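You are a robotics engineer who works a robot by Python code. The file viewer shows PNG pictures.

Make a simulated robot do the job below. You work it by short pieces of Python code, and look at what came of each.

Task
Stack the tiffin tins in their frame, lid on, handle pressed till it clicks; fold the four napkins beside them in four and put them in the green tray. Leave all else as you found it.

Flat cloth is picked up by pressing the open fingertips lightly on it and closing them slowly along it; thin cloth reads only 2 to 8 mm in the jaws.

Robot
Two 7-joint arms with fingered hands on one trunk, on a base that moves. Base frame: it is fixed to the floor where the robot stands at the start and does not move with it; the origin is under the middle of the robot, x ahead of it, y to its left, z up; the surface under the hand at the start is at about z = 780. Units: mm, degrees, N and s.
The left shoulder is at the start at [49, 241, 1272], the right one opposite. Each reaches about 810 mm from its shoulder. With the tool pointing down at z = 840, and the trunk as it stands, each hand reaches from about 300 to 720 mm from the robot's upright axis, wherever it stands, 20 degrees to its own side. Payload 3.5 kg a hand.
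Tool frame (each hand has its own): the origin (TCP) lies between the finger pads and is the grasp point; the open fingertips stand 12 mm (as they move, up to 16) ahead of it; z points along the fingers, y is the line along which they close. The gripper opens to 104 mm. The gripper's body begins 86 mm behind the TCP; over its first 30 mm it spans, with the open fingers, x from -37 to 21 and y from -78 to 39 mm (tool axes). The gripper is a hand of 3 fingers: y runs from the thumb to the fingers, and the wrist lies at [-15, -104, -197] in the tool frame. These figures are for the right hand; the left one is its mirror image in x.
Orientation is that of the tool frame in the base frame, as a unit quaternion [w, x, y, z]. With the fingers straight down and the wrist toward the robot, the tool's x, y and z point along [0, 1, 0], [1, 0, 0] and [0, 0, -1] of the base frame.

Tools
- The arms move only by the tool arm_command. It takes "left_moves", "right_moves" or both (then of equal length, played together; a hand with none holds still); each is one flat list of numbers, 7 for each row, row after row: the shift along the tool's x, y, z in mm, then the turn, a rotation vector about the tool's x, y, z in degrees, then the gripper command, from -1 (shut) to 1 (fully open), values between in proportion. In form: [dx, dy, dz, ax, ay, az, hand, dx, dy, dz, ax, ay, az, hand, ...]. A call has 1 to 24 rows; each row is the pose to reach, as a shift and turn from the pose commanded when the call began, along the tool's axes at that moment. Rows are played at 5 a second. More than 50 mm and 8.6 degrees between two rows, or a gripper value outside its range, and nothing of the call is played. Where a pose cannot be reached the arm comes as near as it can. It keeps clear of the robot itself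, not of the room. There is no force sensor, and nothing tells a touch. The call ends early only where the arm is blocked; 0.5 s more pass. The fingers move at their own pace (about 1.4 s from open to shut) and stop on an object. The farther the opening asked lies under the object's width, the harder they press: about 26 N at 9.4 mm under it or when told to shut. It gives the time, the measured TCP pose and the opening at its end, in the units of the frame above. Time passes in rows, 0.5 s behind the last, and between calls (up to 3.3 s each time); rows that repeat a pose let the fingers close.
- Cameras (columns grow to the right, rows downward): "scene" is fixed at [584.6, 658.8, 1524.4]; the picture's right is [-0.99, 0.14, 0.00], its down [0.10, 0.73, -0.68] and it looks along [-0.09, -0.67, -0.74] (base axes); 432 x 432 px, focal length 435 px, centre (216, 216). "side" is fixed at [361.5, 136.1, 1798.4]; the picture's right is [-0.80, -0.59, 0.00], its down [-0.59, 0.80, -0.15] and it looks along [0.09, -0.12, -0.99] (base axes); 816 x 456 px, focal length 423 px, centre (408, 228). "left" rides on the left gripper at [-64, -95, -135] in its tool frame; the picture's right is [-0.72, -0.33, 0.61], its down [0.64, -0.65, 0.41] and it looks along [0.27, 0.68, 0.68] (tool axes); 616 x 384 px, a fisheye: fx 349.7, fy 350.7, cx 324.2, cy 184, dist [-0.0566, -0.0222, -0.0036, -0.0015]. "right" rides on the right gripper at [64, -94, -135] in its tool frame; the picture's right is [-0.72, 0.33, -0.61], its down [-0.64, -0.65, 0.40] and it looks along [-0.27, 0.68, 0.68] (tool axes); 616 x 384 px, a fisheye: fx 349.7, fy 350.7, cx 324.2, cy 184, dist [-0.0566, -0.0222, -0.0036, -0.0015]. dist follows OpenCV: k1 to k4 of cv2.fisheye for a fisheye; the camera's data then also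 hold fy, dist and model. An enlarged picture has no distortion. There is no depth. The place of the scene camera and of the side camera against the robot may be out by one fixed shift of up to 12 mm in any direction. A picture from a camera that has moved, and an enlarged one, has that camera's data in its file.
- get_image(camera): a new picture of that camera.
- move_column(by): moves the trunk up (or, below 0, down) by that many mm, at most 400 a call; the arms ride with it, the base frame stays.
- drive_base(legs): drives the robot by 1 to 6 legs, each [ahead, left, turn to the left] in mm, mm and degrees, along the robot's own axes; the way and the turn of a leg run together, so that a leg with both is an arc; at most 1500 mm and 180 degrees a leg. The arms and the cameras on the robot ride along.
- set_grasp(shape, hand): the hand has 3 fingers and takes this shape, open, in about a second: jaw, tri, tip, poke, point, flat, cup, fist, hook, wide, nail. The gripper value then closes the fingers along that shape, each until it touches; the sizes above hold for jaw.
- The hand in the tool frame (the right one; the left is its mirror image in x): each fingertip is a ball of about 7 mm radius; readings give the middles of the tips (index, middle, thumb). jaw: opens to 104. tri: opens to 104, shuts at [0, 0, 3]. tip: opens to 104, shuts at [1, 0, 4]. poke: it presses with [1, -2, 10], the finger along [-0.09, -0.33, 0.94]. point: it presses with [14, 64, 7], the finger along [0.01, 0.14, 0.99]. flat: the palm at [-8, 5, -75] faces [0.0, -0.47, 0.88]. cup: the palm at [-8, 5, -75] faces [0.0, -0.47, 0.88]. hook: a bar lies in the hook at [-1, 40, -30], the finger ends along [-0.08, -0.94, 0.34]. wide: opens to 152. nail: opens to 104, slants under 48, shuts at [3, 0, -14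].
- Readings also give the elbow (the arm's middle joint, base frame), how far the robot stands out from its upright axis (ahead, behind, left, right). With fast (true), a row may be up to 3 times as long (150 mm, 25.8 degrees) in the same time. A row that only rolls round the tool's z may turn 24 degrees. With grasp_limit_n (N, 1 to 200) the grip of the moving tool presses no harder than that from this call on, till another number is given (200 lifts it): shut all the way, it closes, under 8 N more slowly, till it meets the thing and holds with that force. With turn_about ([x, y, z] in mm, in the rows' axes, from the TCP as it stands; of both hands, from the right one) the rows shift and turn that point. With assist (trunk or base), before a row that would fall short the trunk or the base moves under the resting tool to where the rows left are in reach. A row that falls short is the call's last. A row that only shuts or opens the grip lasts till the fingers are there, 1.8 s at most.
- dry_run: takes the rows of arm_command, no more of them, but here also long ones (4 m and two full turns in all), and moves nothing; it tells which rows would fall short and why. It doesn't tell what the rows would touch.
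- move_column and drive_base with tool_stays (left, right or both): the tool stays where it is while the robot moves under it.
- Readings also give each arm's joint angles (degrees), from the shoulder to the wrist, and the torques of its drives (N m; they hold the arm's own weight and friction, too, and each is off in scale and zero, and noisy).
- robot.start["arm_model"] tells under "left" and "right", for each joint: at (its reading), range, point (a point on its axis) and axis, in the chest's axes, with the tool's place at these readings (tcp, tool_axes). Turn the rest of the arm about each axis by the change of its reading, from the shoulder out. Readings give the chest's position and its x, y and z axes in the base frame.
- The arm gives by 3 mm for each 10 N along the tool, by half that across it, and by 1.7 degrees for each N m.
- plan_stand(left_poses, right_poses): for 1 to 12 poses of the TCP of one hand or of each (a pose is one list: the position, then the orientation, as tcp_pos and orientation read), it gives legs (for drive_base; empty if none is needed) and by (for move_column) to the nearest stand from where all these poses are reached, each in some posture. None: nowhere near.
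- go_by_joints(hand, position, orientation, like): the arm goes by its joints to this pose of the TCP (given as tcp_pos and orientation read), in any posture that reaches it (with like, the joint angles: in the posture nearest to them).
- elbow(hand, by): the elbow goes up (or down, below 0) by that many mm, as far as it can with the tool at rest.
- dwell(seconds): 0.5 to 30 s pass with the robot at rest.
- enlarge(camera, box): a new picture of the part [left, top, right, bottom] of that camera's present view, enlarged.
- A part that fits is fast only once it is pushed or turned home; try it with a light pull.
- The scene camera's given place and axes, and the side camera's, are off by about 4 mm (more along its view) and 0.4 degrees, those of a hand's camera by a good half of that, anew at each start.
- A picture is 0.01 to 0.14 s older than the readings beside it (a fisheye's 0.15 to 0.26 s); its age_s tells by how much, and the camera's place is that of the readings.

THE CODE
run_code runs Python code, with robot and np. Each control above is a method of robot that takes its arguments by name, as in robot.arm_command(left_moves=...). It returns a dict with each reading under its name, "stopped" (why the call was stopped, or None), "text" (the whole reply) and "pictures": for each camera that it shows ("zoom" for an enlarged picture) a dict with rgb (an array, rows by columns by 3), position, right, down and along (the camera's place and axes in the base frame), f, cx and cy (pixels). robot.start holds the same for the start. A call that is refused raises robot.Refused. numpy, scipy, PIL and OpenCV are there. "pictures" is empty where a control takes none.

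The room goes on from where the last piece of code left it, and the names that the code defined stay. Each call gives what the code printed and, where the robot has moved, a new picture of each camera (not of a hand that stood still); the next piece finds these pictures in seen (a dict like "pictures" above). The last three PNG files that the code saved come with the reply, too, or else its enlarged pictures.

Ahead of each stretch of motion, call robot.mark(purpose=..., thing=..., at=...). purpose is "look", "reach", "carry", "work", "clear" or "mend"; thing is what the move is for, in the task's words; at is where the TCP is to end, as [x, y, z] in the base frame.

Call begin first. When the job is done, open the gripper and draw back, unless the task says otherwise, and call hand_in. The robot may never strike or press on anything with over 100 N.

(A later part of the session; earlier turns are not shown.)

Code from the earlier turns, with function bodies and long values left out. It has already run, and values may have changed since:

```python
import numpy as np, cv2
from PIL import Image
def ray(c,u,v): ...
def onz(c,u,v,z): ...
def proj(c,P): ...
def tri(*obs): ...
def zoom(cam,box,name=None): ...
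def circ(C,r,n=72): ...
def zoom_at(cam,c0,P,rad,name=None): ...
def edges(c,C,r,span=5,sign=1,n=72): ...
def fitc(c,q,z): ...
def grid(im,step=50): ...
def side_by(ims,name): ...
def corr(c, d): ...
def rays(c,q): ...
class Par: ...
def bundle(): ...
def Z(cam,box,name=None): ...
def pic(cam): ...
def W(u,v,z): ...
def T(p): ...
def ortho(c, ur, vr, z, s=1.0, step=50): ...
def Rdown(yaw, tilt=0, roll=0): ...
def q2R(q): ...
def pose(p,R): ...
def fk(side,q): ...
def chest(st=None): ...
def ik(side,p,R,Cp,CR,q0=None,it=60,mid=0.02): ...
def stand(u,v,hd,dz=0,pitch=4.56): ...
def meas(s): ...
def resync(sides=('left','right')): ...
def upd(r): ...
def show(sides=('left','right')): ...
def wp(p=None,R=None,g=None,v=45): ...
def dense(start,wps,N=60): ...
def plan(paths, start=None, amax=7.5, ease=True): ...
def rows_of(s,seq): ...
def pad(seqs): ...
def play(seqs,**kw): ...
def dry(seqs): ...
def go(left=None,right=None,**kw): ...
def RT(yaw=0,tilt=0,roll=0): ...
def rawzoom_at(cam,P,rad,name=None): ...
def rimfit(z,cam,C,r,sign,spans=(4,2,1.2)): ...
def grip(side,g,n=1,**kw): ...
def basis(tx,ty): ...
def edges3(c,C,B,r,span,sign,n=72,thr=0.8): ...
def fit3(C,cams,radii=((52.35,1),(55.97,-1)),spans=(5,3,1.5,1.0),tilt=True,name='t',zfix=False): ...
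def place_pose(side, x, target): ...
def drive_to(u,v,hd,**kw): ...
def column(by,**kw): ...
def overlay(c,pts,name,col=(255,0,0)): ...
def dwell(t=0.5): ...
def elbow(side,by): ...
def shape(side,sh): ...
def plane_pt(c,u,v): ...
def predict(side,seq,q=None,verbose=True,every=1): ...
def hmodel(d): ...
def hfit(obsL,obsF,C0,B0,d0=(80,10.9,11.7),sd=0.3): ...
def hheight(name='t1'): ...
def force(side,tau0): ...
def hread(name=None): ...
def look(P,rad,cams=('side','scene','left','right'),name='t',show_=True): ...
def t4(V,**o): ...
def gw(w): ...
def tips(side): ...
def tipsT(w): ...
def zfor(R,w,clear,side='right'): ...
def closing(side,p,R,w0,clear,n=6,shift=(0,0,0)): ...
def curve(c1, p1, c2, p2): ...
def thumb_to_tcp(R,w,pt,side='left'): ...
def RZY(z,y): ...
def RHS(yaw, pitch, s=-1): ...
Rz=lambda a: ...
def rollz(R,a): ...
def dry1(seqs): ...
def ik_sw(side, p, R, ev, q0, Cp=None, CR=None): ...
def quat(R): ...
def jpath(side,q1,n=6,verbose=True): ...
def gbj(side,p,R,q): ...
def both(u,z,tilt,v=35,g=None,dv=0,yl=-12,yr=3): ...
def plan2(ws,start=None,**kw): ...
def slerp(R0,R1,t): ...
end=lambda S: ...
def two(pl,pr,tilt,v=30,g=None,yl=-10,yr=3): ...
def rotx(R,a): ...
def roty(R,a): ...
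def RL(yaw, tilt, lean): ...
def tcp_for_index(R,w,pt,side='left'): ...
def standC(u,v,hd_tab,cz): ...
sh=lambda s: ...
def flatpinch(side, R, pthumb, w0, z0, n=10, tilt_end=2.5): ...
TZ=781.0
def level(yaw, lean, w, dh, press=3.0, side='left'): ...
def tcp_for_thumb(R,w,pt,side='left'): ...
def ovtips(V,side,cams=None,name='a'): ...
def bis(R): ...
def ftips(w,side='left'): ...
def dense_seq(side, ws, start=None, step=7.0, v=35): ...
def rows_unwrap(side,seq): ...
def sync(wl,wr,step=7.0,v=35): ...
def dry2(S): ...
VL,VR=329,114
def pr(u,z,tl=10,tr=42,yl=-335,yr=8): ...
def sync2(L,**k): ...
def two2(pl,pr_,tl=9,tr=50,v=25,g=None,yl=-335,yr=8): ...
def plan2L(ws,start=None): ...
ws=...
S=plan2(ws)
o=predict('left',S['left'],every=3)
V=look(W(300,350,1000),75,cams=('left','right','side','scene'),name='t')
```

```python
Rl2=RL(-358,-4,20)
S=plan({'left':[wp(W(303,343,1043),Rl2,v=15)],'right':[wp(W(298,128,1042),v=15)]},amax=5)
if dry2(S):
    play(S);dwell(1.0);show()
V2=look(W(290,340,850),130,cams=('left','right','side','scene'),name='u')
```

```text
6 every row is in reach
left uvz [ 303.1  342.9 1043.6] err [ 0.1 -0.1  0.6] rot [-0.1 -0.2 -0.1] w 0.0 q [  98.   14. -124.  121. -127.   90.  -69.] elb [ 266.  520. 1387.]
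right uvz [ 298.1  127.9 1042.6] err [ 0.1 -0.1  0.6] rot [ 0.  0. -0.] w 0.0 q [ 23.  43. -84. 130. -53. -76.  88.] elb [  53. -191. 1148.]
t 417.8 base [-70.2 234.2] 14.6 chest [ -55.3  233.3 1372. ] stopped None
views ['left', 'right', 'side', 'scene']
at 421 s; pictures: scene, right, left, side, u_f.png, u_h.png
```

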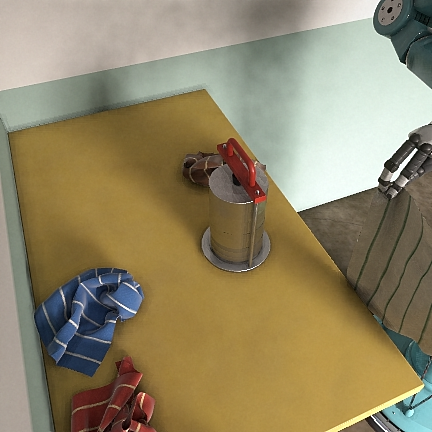

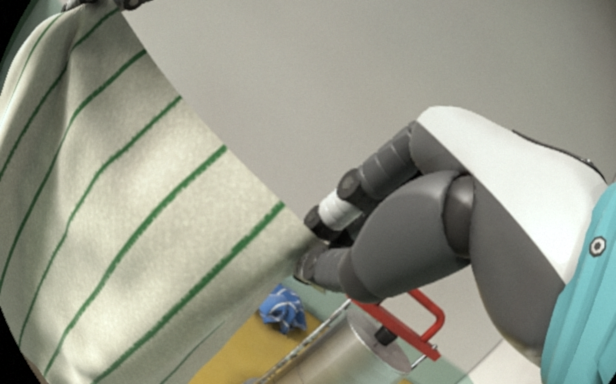

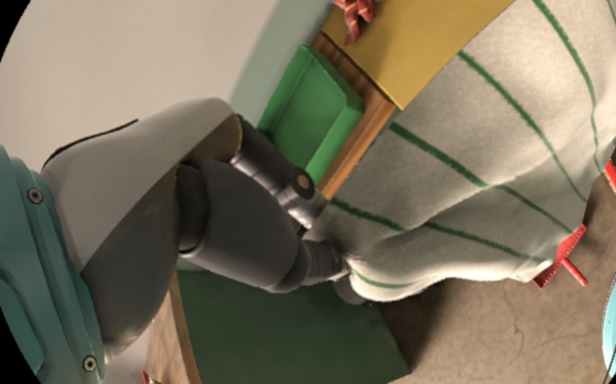

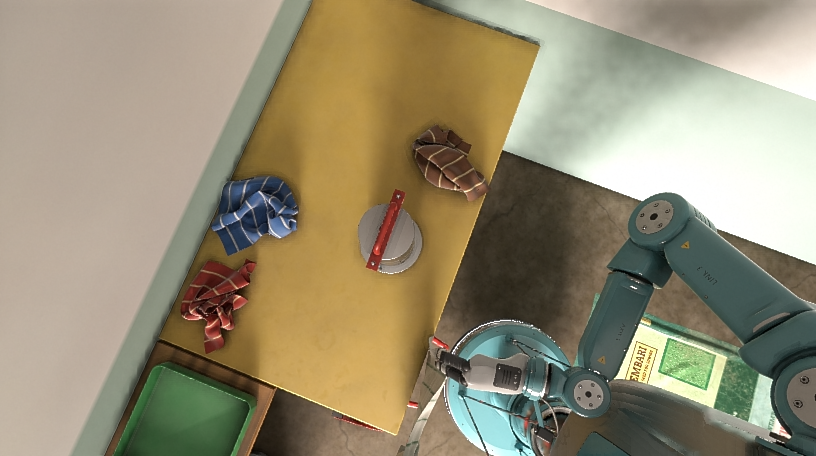

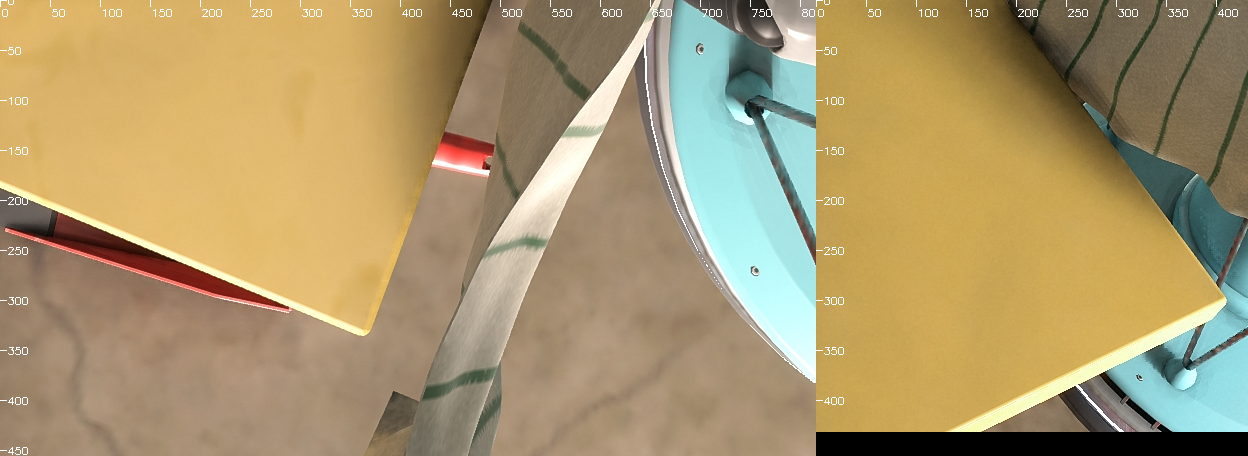

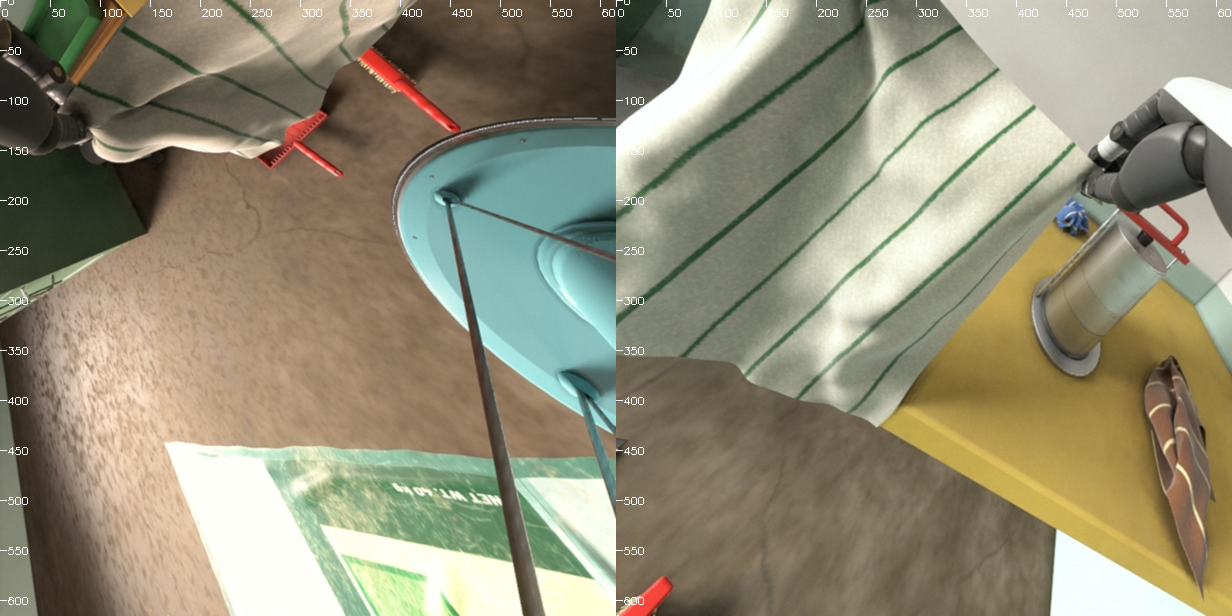

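```python
import inspect
show()
```

```text
left uvz [ 303.1  342.9 1043.6] err [ 0.1 -0.1  0.6] rot [-0.1 -0.2 -0.1] w 0.0 q [  98.   14. -124.  121. -127.   90.  -69.] elb [ 266.  520. 1387.]
right uvz [ 298.1  127.9 1042.6] err [ 0.1 -0.1  0.6] rot [ 0.  0. -0.] w 0.0 q [ 23.  43. -84. 130. -53. -76.  88.] elb [  53. -191. 1148.]
t 417.8 base [-70.2 234.2] 14.6 chest [ -55.3  233.3 1372. ] stopped None
at 421 s; pictures: none, as the robot has not moved
```

```python
V=look(W(310,235,900),260)
c=robot.get_image(camera='scene')['pictures']['scene']
from PIL import Image
Image.fromarray(np.concatenate([cv2.resize(c['rgb'],(864,864),interpolation=cv2.INTER_CUBIC)],1)).save('sc.png')
```

```text
views ['side', 'scene', 'left', 'right']
at 421 s; pictures: t_f.png, t_h.png, sc.png
```

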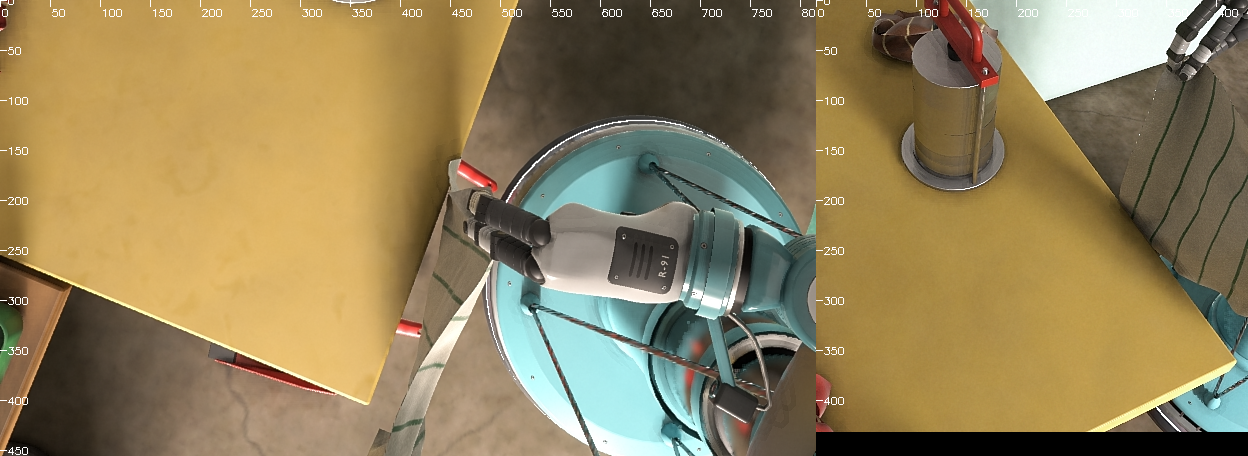

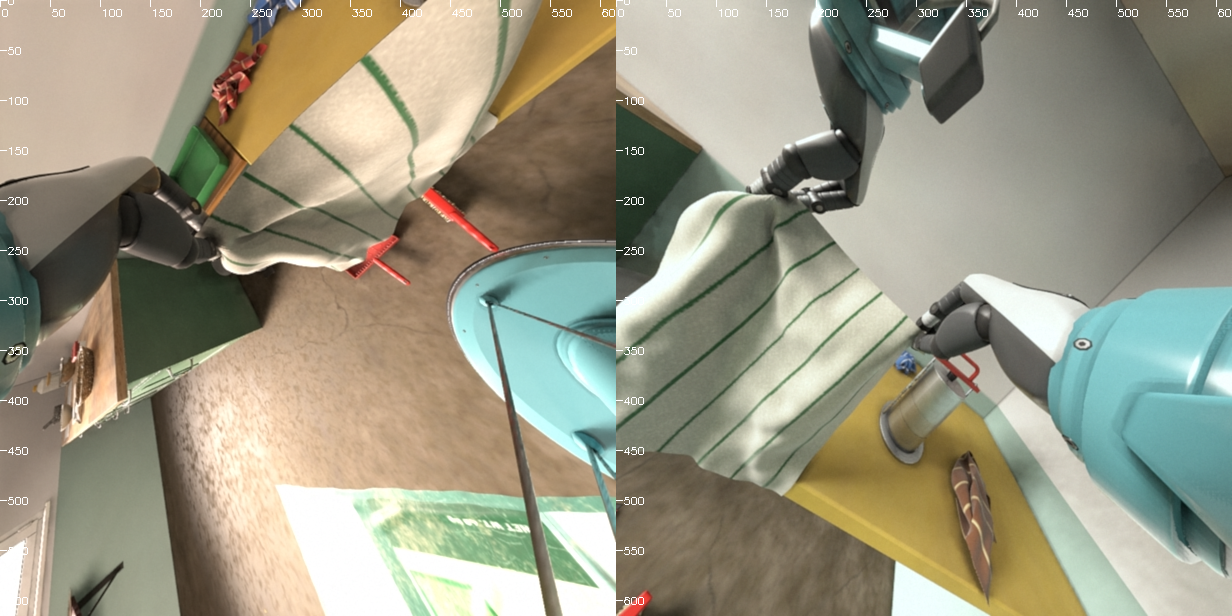

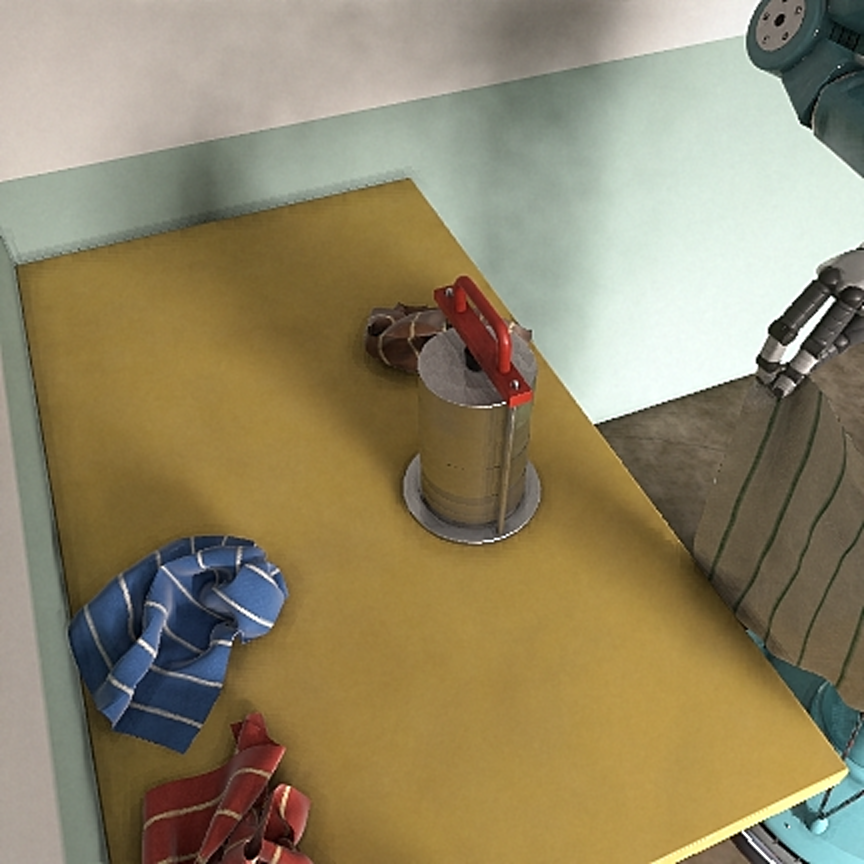

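```python
def tw(u,z,vl,sp=215,v=22,du=-3,tl=-4,lean=20,tr=42,g=None,yl=-358): return wp(W(u,vl,z),RL(yl,tl,lean),g,v),wp(W(u+du,vl-sp,z),RT(8,tr),g,v)
ws=[tw(343,1025,343),tw(388,997,341,du=-1),tw(428,946,338,du=0),tw(464,884,336,du=0)]
S=plan2(ws)
ok=dry2(S)
pr=predict('right',S['right'],every=3,verbose=False);print([round(p[4]) for p in pr])
if ok:
    robot.mark(purpose='work',thing='white napkin',at=list(map(float,S['left'][-1][0])))
    play(S);show()
    dwell(1.0)
    V=look(W(400,235,790),230)
    Image.fromarray(np.concatenate([ortho(V['side'],(230,520),(50,430),TZ,1.6),ortho(V['scene'],(230,520),(50,430),TZ,1.6)],1)).save('o.png')
```

```text
12 every row is in reach
[193, 179, 166, 154, 142, 134, 125, 118, 115, 110, 107, 107]
left uvz [464.2 336.2 884.5] err [0.2 0.2 0.5] rot [-0.1 -0.1 -0.2] w 0.0 q [  72.    2. -123.   57. -135.   60.  -98.] elb [ 246.  459. 1254.]
right uvz [463.7 120.8 885. ] err [-0.3 -0.2  1. ] rot [0.2 0.  0. ] w 0.0 q [ 33.  23. -81.  68. -63. -48. 123.] elb [ 114.  -99. 1126.]
t 423.9 base [-70.2 234.2] 14.6 chest [ -55.3  233.4 1372.2] stopped None
views ['side', 'scene', 'left', 'right']
at 430 s; pictures: scene, right, left, side, t_f.png, t_h.png, o.png
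```

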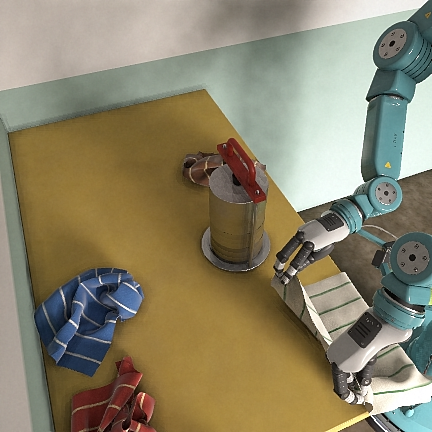

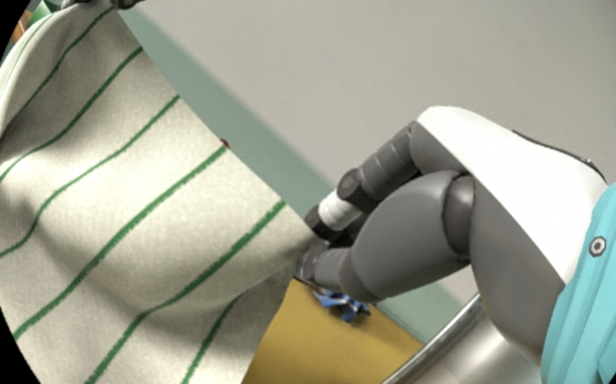

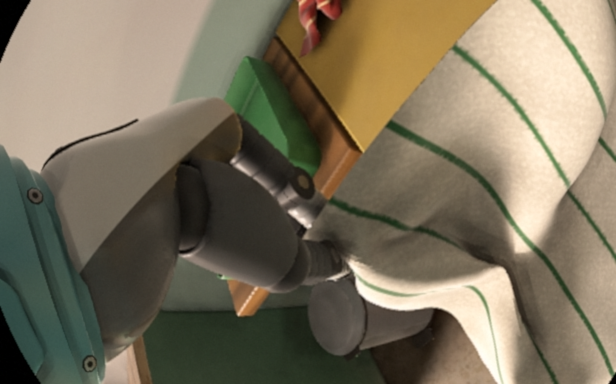

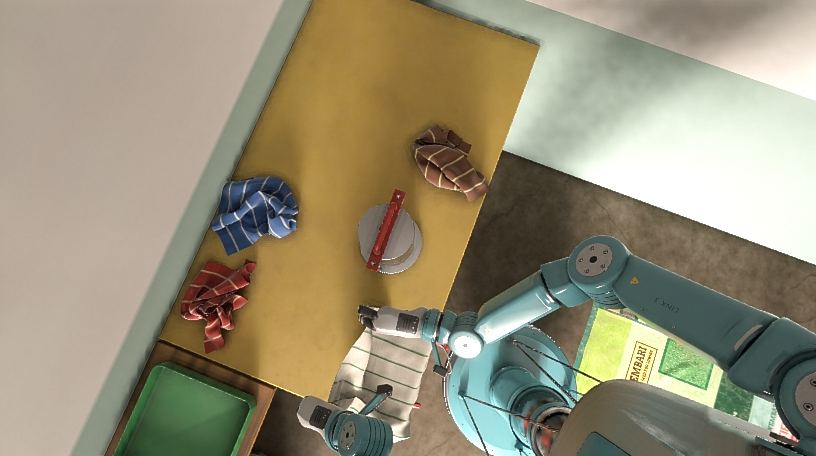

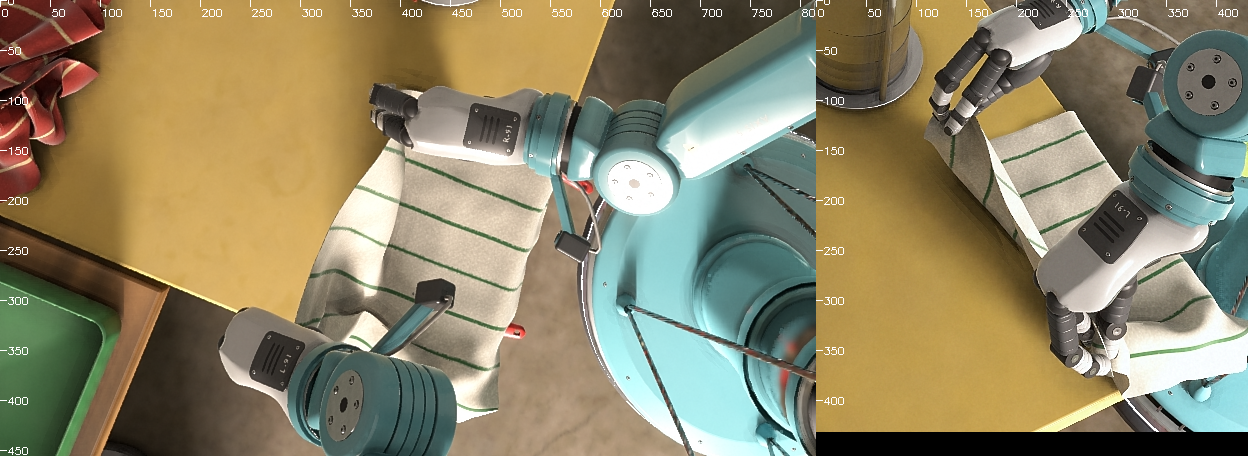

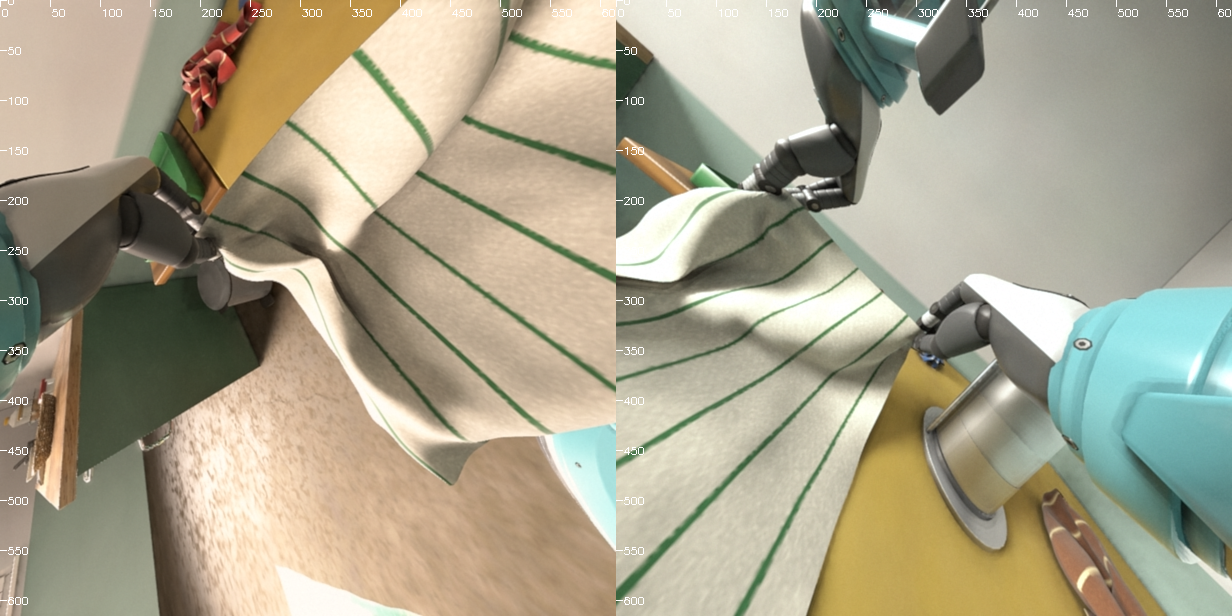

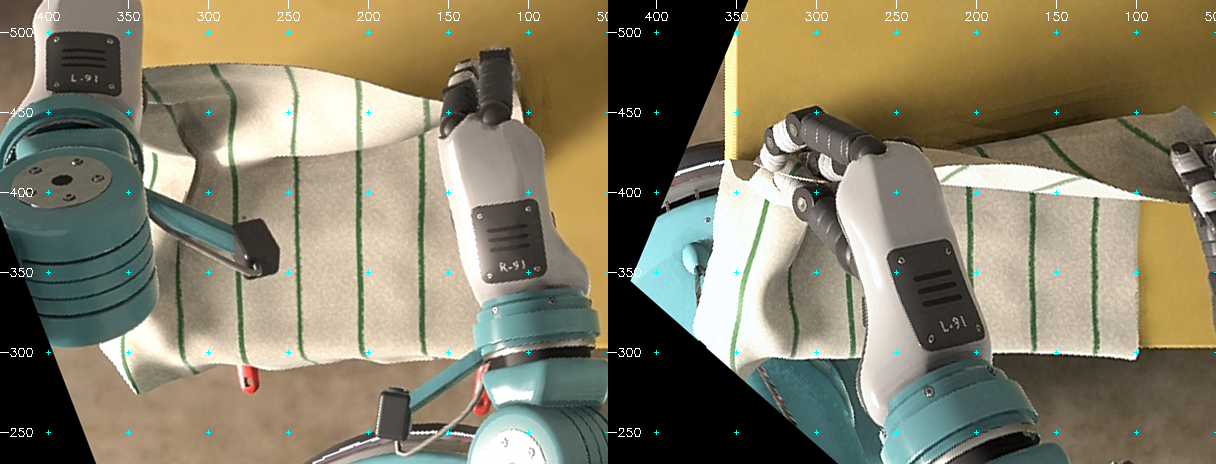

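```python
t4(V,side=(505,331),left=(543,432))
t4(V,side=(497,375),left=(463,440))
t4(V,side=(497,410),left=(455,484))
V2=look(W(340,330,790),110)
```

```text
views ['side', 'scene', 'left']
at 439 s; pictures: t_f.png, t_h.png
```

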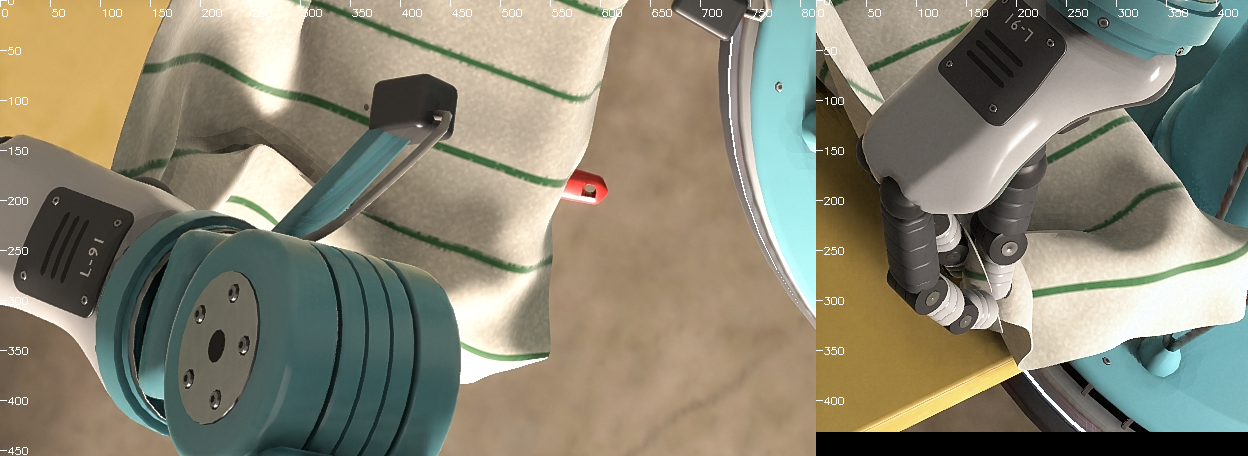

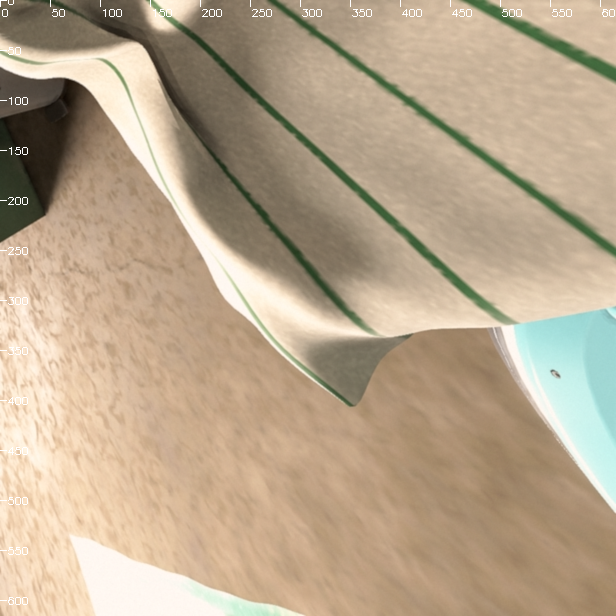

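```python
print(t4(V,side=(505,331),left=(543,432)))
print(t4(V,side=(497,375),left=(463,440)))
print(t4(V2,side=(548,355),left=(354,405)))
print(t4(V2,side=(548,355),left=(354,405),scene=(431,243)))
print(t4(V2,side=(551,260),left=(378,334)))
print(t4(V2,side=(566,183),left=(513,322)))
for uv in [(551,260),(566,183),(598,88),(610,30)]:
    print([T(onz(V2['side'],*uv,z)).round(1) for z in (781,765,750)])
```

```text
(array([290.5, 281.9, 766.4]), array([0.4, 0.4]))
(array([282. , 327.8, 747.4]), array([1.7, 1.7]))
(array([271.8, 347.7, 767. ]), array([0.8, 0.8]))
(array([272.2, 348.5, 762.8]), array([1.2, 2.4, 3.3]))
(array([285.8, 317.7, 759.8]), array([4.4, 4.4]))
(array([290.3, 279.2, 767.5]), array([0.1, 0.1]))
[array([286.4, 307.8, 781. ]), array([284.7, 312.1, 765. ]), array([283.1, 316.1, 750. ])]
[array([291.6, 276. , 781. ]), array([290. , 279.9, 765. ]), array([288.5, 283.4, 750. ])]
[array([292.8, 234.4, 781. ]), array([291.1, 237.6, 765. ]), array([289.6, 240.5, 750. ])]
[array([296.5, 209.9, 781. ]), array([294.9, 212.7, 765. ]), array([293.5, 215.3, 750. ])]
at 439 s; pictures: none, as the robot has not moved
```

```python
ws=[tw(432,872,337,du=0,lean=14,tl=0,v=25),tw(372,846,338,du=0,lean=8,tl=5,v=25),tw(326,820,339,du=0,lean=5,tl=8,v=20),tw(308,806,339,du=0,lean=5,tl=9,v=14)]
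S=plan2(ws)
ok=dry2(S)
pr=predict('right',S['right'],every=3,verbose=False);print([round(p[4]) for p in pr])
if ok:
    robot.mark(purpose='work',thing='white napkin',at=list(map(float,S['left'][-1][0])))
    play(S);show()
    V=look(W(370,235,790),210)
    Image.fromarray(np.concatenate([ortho(V['side'],(230,520),(50,430),TZ,1.6),ortho(V['scene'],(230,520),(50,430),TZ,1.6)],1)).save('o.png')
```

```text
10 left hand would fall short: row 8, 9, 10 (row 8: joint 3, 5 at its end (1 is at the shoulder); short by 9.0 mm and 1.0 degrees; another posture of the arm reaches the last pose; with assist the robot looks for a place from which the rows are in reach
[111, 118, 126, 138, 150, 159, 170, 178, 184, 187]
at 443 s; pictures: scene, side
```

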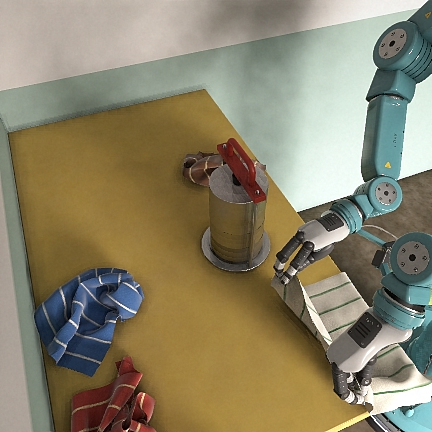

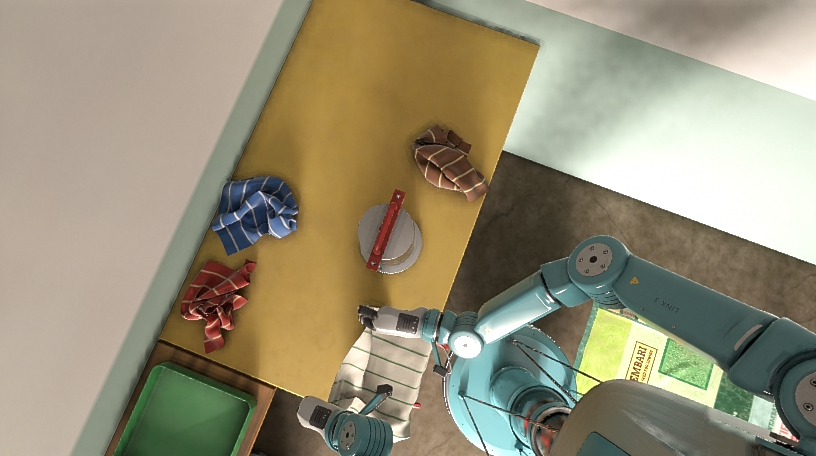

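```python
for lean,tl,yl in [(5,0,-358),(5,-4,-358),(10,2,-358),(5,5,-350),(5,3,-354),(0,0,-354),(10,5,-354)]:
    ws=[tw(432,872,337,du=0,lean=(20*2+lean)/3,tl=(-8+tl)/3,v=25),tw(372,846,338,du=0,lean=(20+2*lean)/3,tl=(-4+2*tl)/3,v=25,yl=(yl-358)/2),tw(326,820,339,du=0,lean=lean,tl=tl,v=20,yl=yl),tw(298,800,339,du=0,lean=lean,tl=tl,v=14,yl=yl),tw(262,812,339,du=0,lean=lean,tl=tl,v=14,yl=yl)]
    S=plan2(ws);print(lean,tl,yl);dry2(S)
```

```text
5 0 -358
13 every row is in reach
5 -4 -358
13 every row is in reach
10 2 -358
13 every row is in reach
5 5 -350
13 every row is in reach
5 3 -354
13 every row is in reach
0 0 -354
13 every row is in reach
10 5 -354
13 every row is in reach
at 450 s; pictures: scene, side
```

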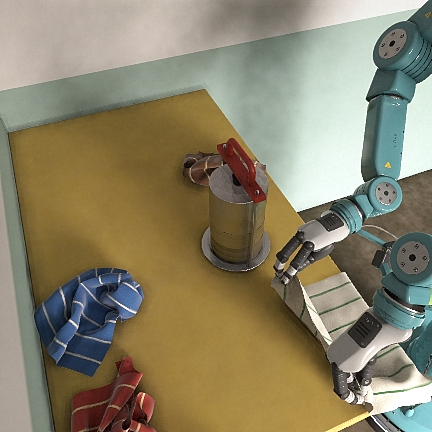

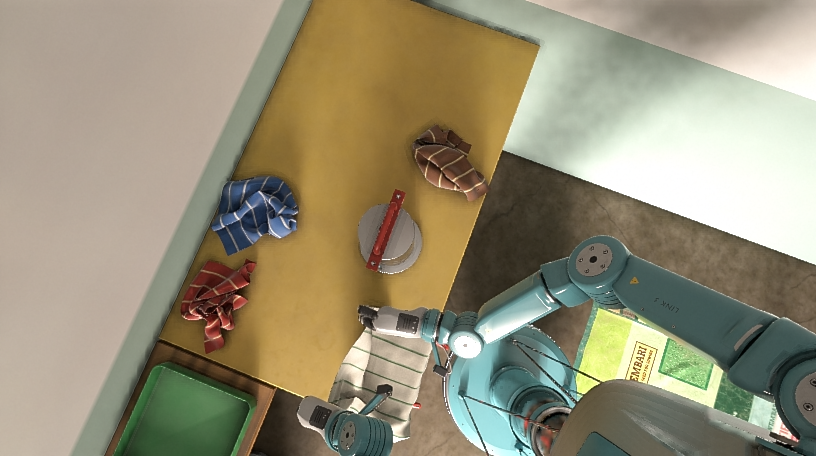

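```python
lean,tl,yl=5,3,-354
ws=[tw(432,872,337,du=0,lean=15,tl=-2,v=25),tw(372,846,338,du=0,lean=10,tl=1,v=25,yl=-356),tw(326,820,339,du=0,lean=lean,tl=tl,v=20,yl=yl),tw(308,806,339,du=0,lean=lean,tl=tl,v=14,yl=yl)]
S=plan2(ws)
robot.mark(purpose='work',thing='white napkin',at=list(map(float,S['left'][-1][0])))
play(S);show()
V=look(W(370,235,790),210)
Image.fromarray(np.concatenate([ortho(V['side'],(230,520),(50,430),TZ,1.6),ortho(V['scene'],(230,520),(50,430),TZ,1.6)],1)).save('o.png')
```

```text
left uvz [308.5 339.3 806.3] err [0.5 0.3 0.3] rot [ 0.  -0.1 -0.2] w 0.0 q [  65.    9. -139.   87. -164.   70.  -46.] elb [ 226.  498. 1216.]
right uvz [308.2 124.3 806.5] err [0.2 0.3 0.5] rot [0.2 0.  0. ] w 0.0 q [ 17.  22. -88.  68. -77. -64. 132.] elb [  38.  -96. 1091.]
t 453.6 base [-70.2 234.2] 14.6 chest [ -55.2  233.2 1371.2] stopped None
views ['side', 'scene', 'left', 'right']
at 455 s; pictures: scene, right, left, side, t_f.png, t_h.png, o.png
```

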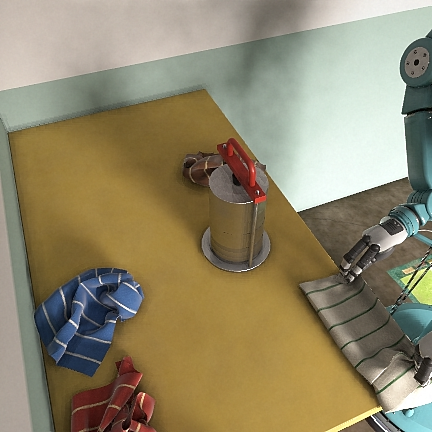

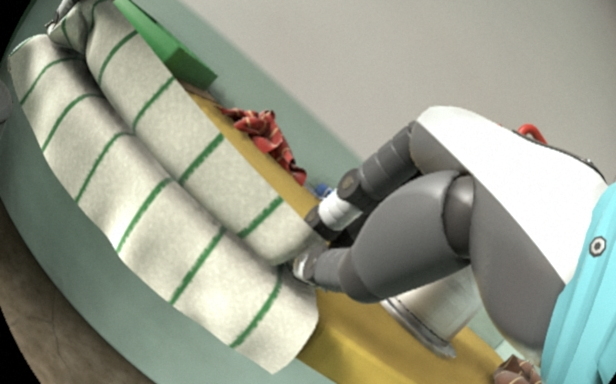

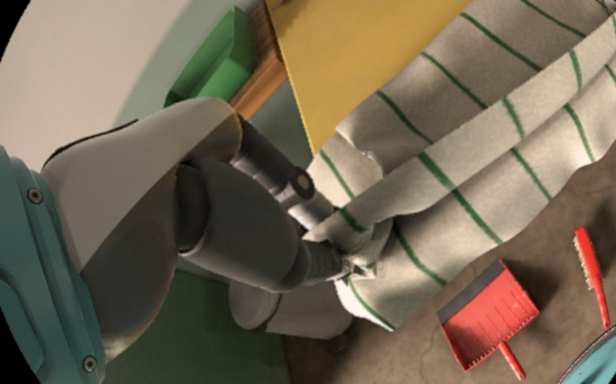

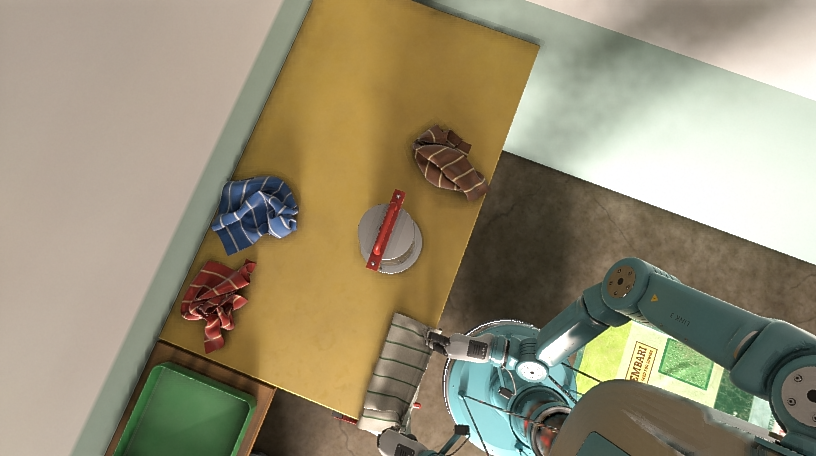

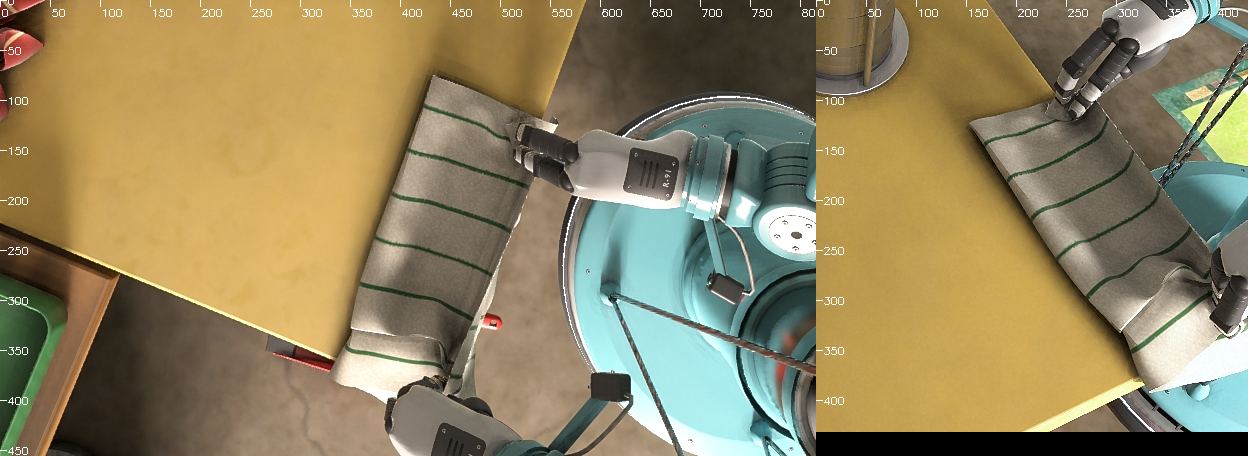

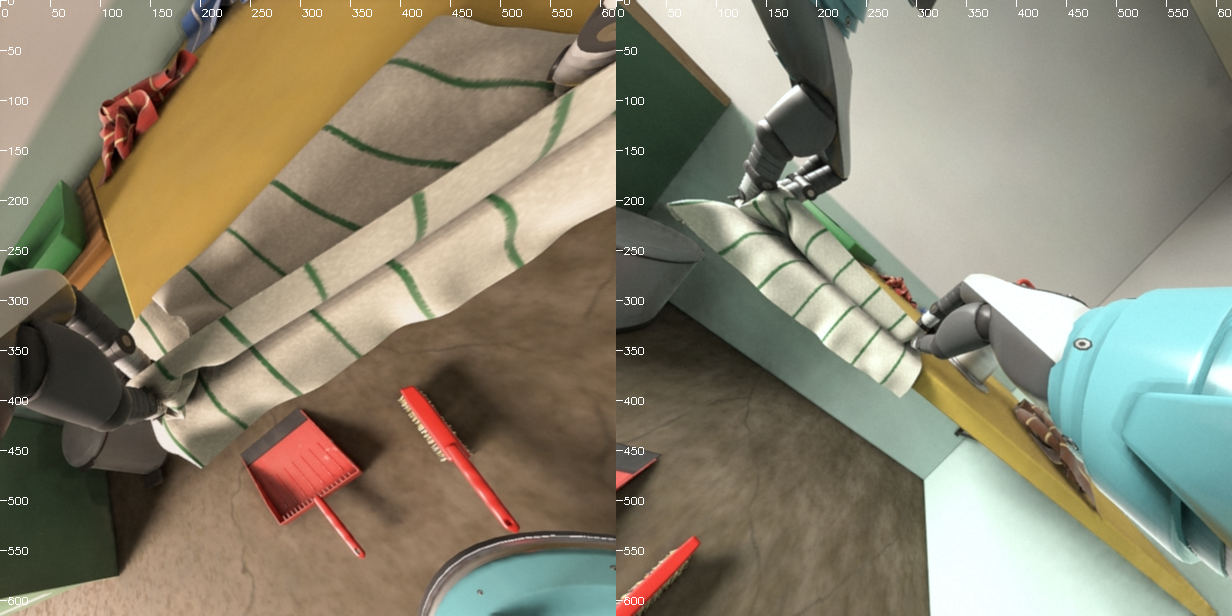

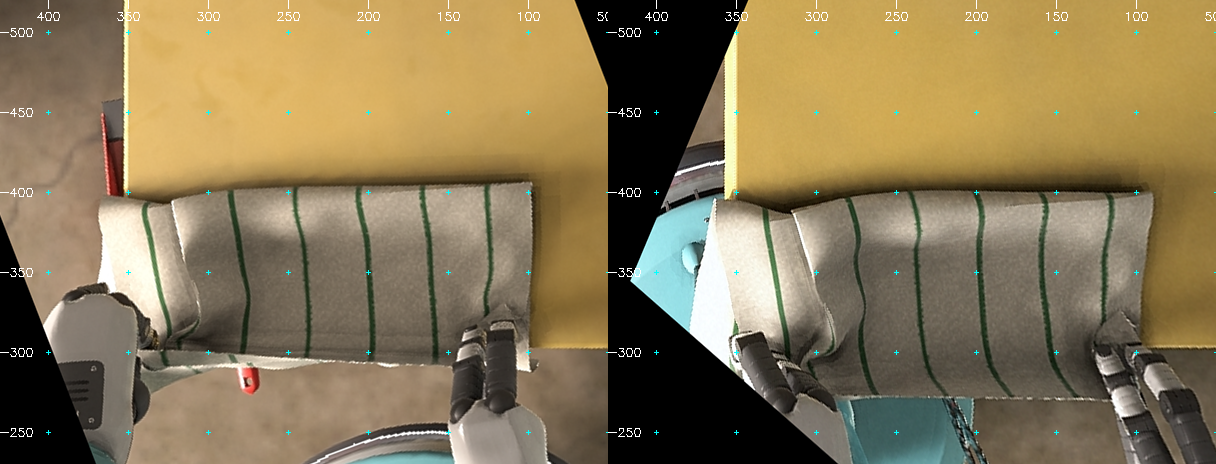

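```python
V2=look(W(345,330,790),85)
V3=look(W(330,130,790),85,name='r',show_=False)
side_by([V3[k]['rgb'] for k in ('side','right')],'r')
```

```text
views ['side', 'scene', 'left', 'right']
at 455 s; pictures: t_f.png, t_h.png, r.png
```

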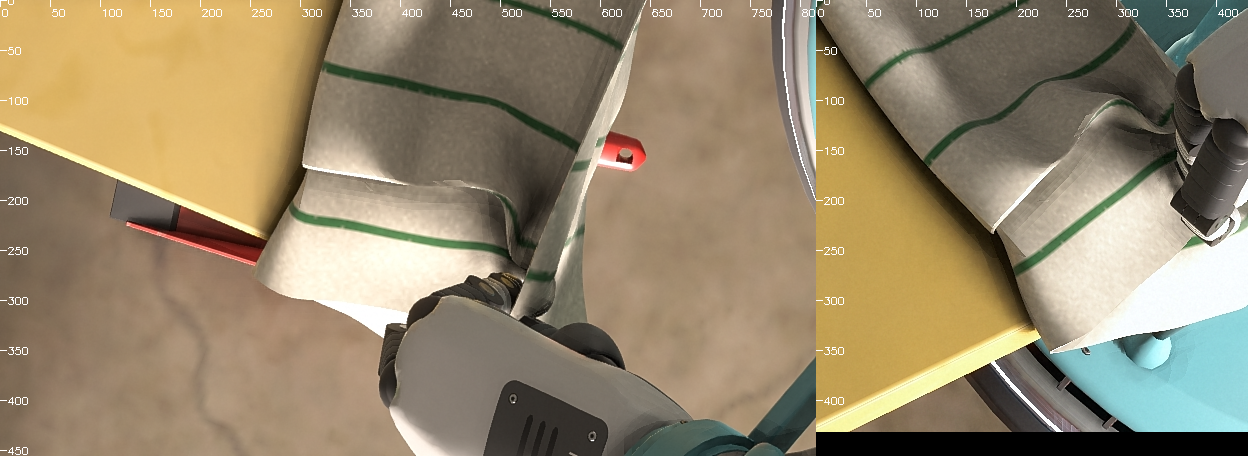

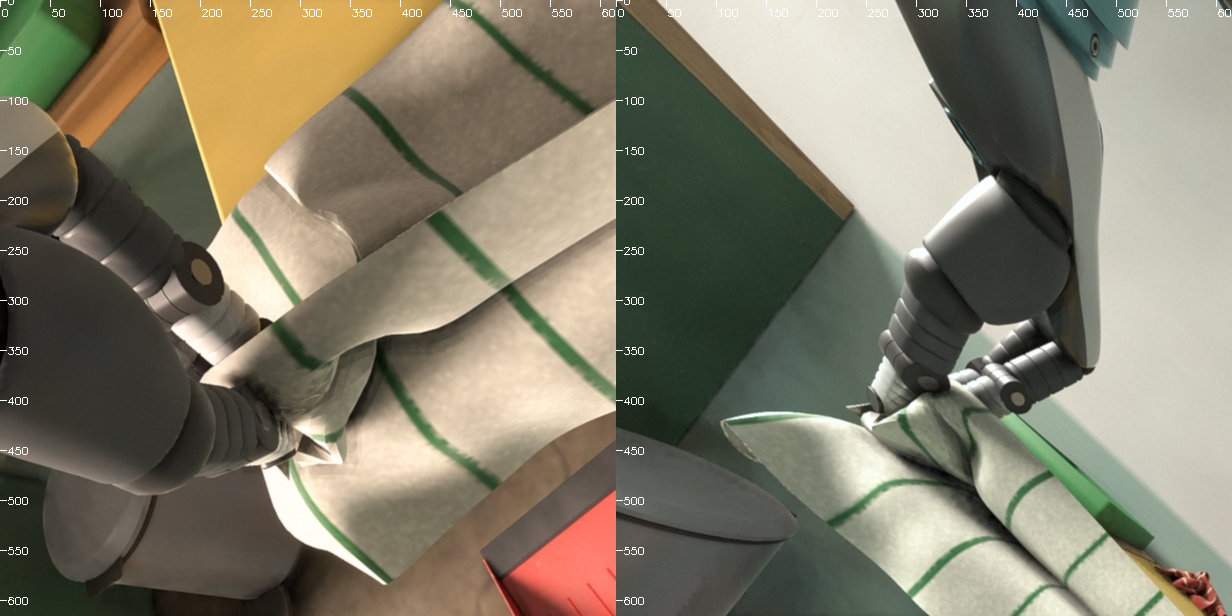

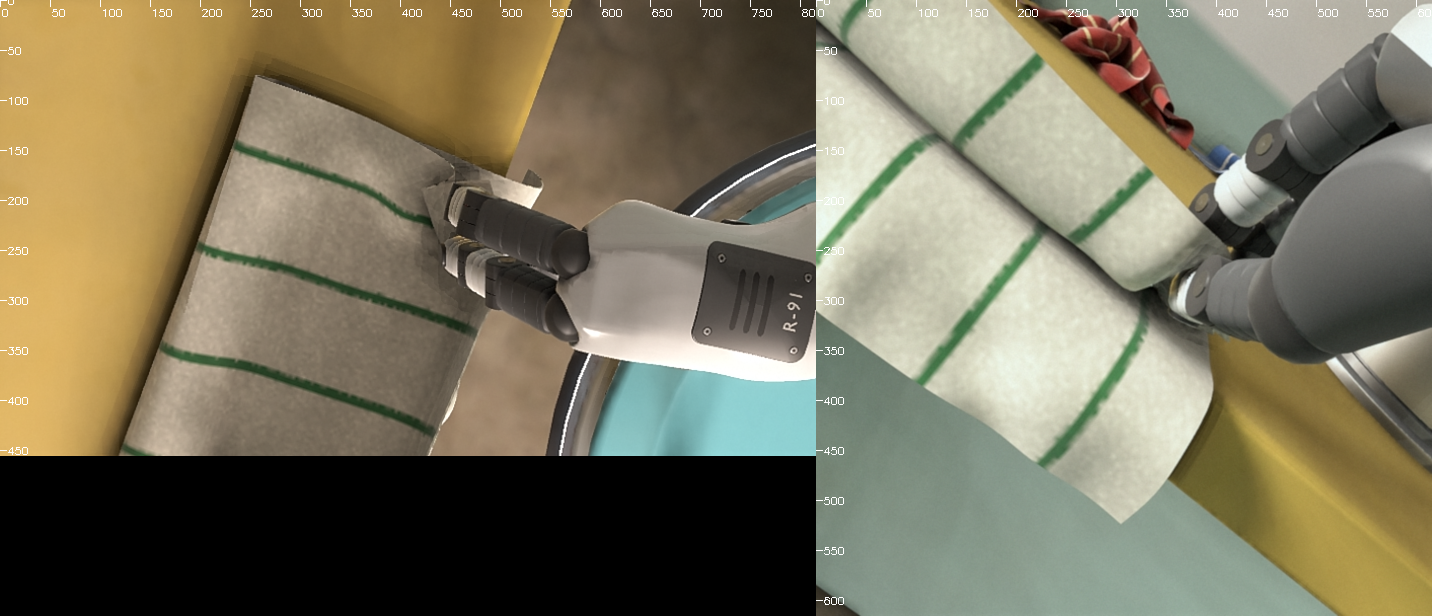

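```python
print('hem corner R',t4(V3,side=(528,172),right=(305,523)),t4(V3,side=(541,190),right=(305,523)))
# stripe ends at hem from both hand cameras
print('hem s2',t4(V,left=(521,268),right=(1,1)) if False else '')
for nm,l,r in [('s2',(521,268),(845-616,349)),('s3',(433,318),(818-616,325)),('s4',(361,357),(793-616,308)),('s5',(301,393),(763-616,288)),('s6',(243,427),(720-616,253))]:
    print(nm,t4(V,left=l,right=r))
print('top s2',t4(V,left=(571,93),right=(901-616,317)))
print('top s3',t4(V,left=(417,193),right=(881-616,291)))
print('top s4',t4(V,left=(307,263),right=(853-616,262)))
print('top s5',t4(V,left=(222,319),right=(826-616,231)))
print('fold s5',t4(V2,side=(324,68),scene=(928-816,162),left=(348,90)))
print('fold s7',t4(V2,side=(291,210),scene=(1018-816,272),left=(234,211)))
print('fold corner',t4(V2,side=(257,277),scene=(1054-816,352)))
print('pleat',t4(V2,side=(303,165),scene=(993-816,232),left=(265,167)))
```

```text
hem corner R (array([290.5,  96.7, 741.3]), array([0.7, 0.7])) (array([283.5, 100.5, 746.2]), array([1.3, 1.3]))
hem s2 
s2 (array([279.1, 174.3, 756.9]), array([3.9, 3.9]))
s3 (array([278.4, 208. , 759.2]), array([3.6, 3.6]))
s4 (array([283.3, 238.7, 752.6]), array([1.8, 1.8]))
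s5 (array([286.2, 273.8, 746.9]), array([0., 0.]))
s6 (array([284.1, 316.2, 749.8]), array([0.9, 0.9]))
top s2 (array([295.8, 154.3, 814.3]), array([3.6, 3.6]))
top s3 (array([300. , 192. , 818.1]), array([0.2, 0.2]))
top s4 (array([302.1, 233.6, 821.7]), array([1.1, 1.1]))
top s5 (array([303.3, 274.6, 826.6]), array([0.5, 0.5]))
fold s5 (array([400.2, 283.2, 792.2]), array([1. , 0.5, 1.4]))
fold s7 (array([393.2, 336.2, 793.1]), array([0.8, 1.3, 1.3]))
fold corner (array([395.8, 364.9, 784.5]), array([0.4, 0.4]))
pleat (array([394.9, 318.5, 796.2]), array([0.6, 0.6, 0.5]))
at 455 s; pictures: none, as the robot has not moved
```

```python
R=RL(-354,3,5)
S=plan({'left':[wp(W(303,340,811),R,gw(18),8),wp(W(272,344,815),R,gw(24),18),wp(W(256,352,880),R,gw(30),35)]})
if dry2(S):
    robot.mark(purpose='clear',thing='white napkin',at=list(map(float,S['left'][-1][0])))
    play(S);show()
    V=look(W(345,300,790),130)
    Image.fromarray(np.concatenate([ortho(V['side'],(230,470),(150,430),TZ,2),ortho(V['scene'],(230,470),(150,430),TZ,2)],1)).save('o.png')
```

```text
6 every row is in reach
left uvz [256.6 352.2 880.2] err [0.6 0.2 0.2] rot [ 0.  -0.1 -0.2] w 29.2 q [  74.   13. -140.  112. -163.   85.  -41.] elb [ 243.  523. 1258.]
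right uvz [308.4 124.  806.5] err [ 0.4 -0.   0.5] rot [ 0.  0. -0.] w 0.0 q [ 17.  22. -88.  67. -77. -64. 132.] elb [  38.  -95. 1092.]
t 456.4 base [-70.2 234.2] 14.6 chest [ -55.3  233.3 1373. ] stopped None
views ['side', 'scene', 'left', 'right']
at 457 s; pictures: scene, left, side, t_f.png, t_h.png, o.png
```

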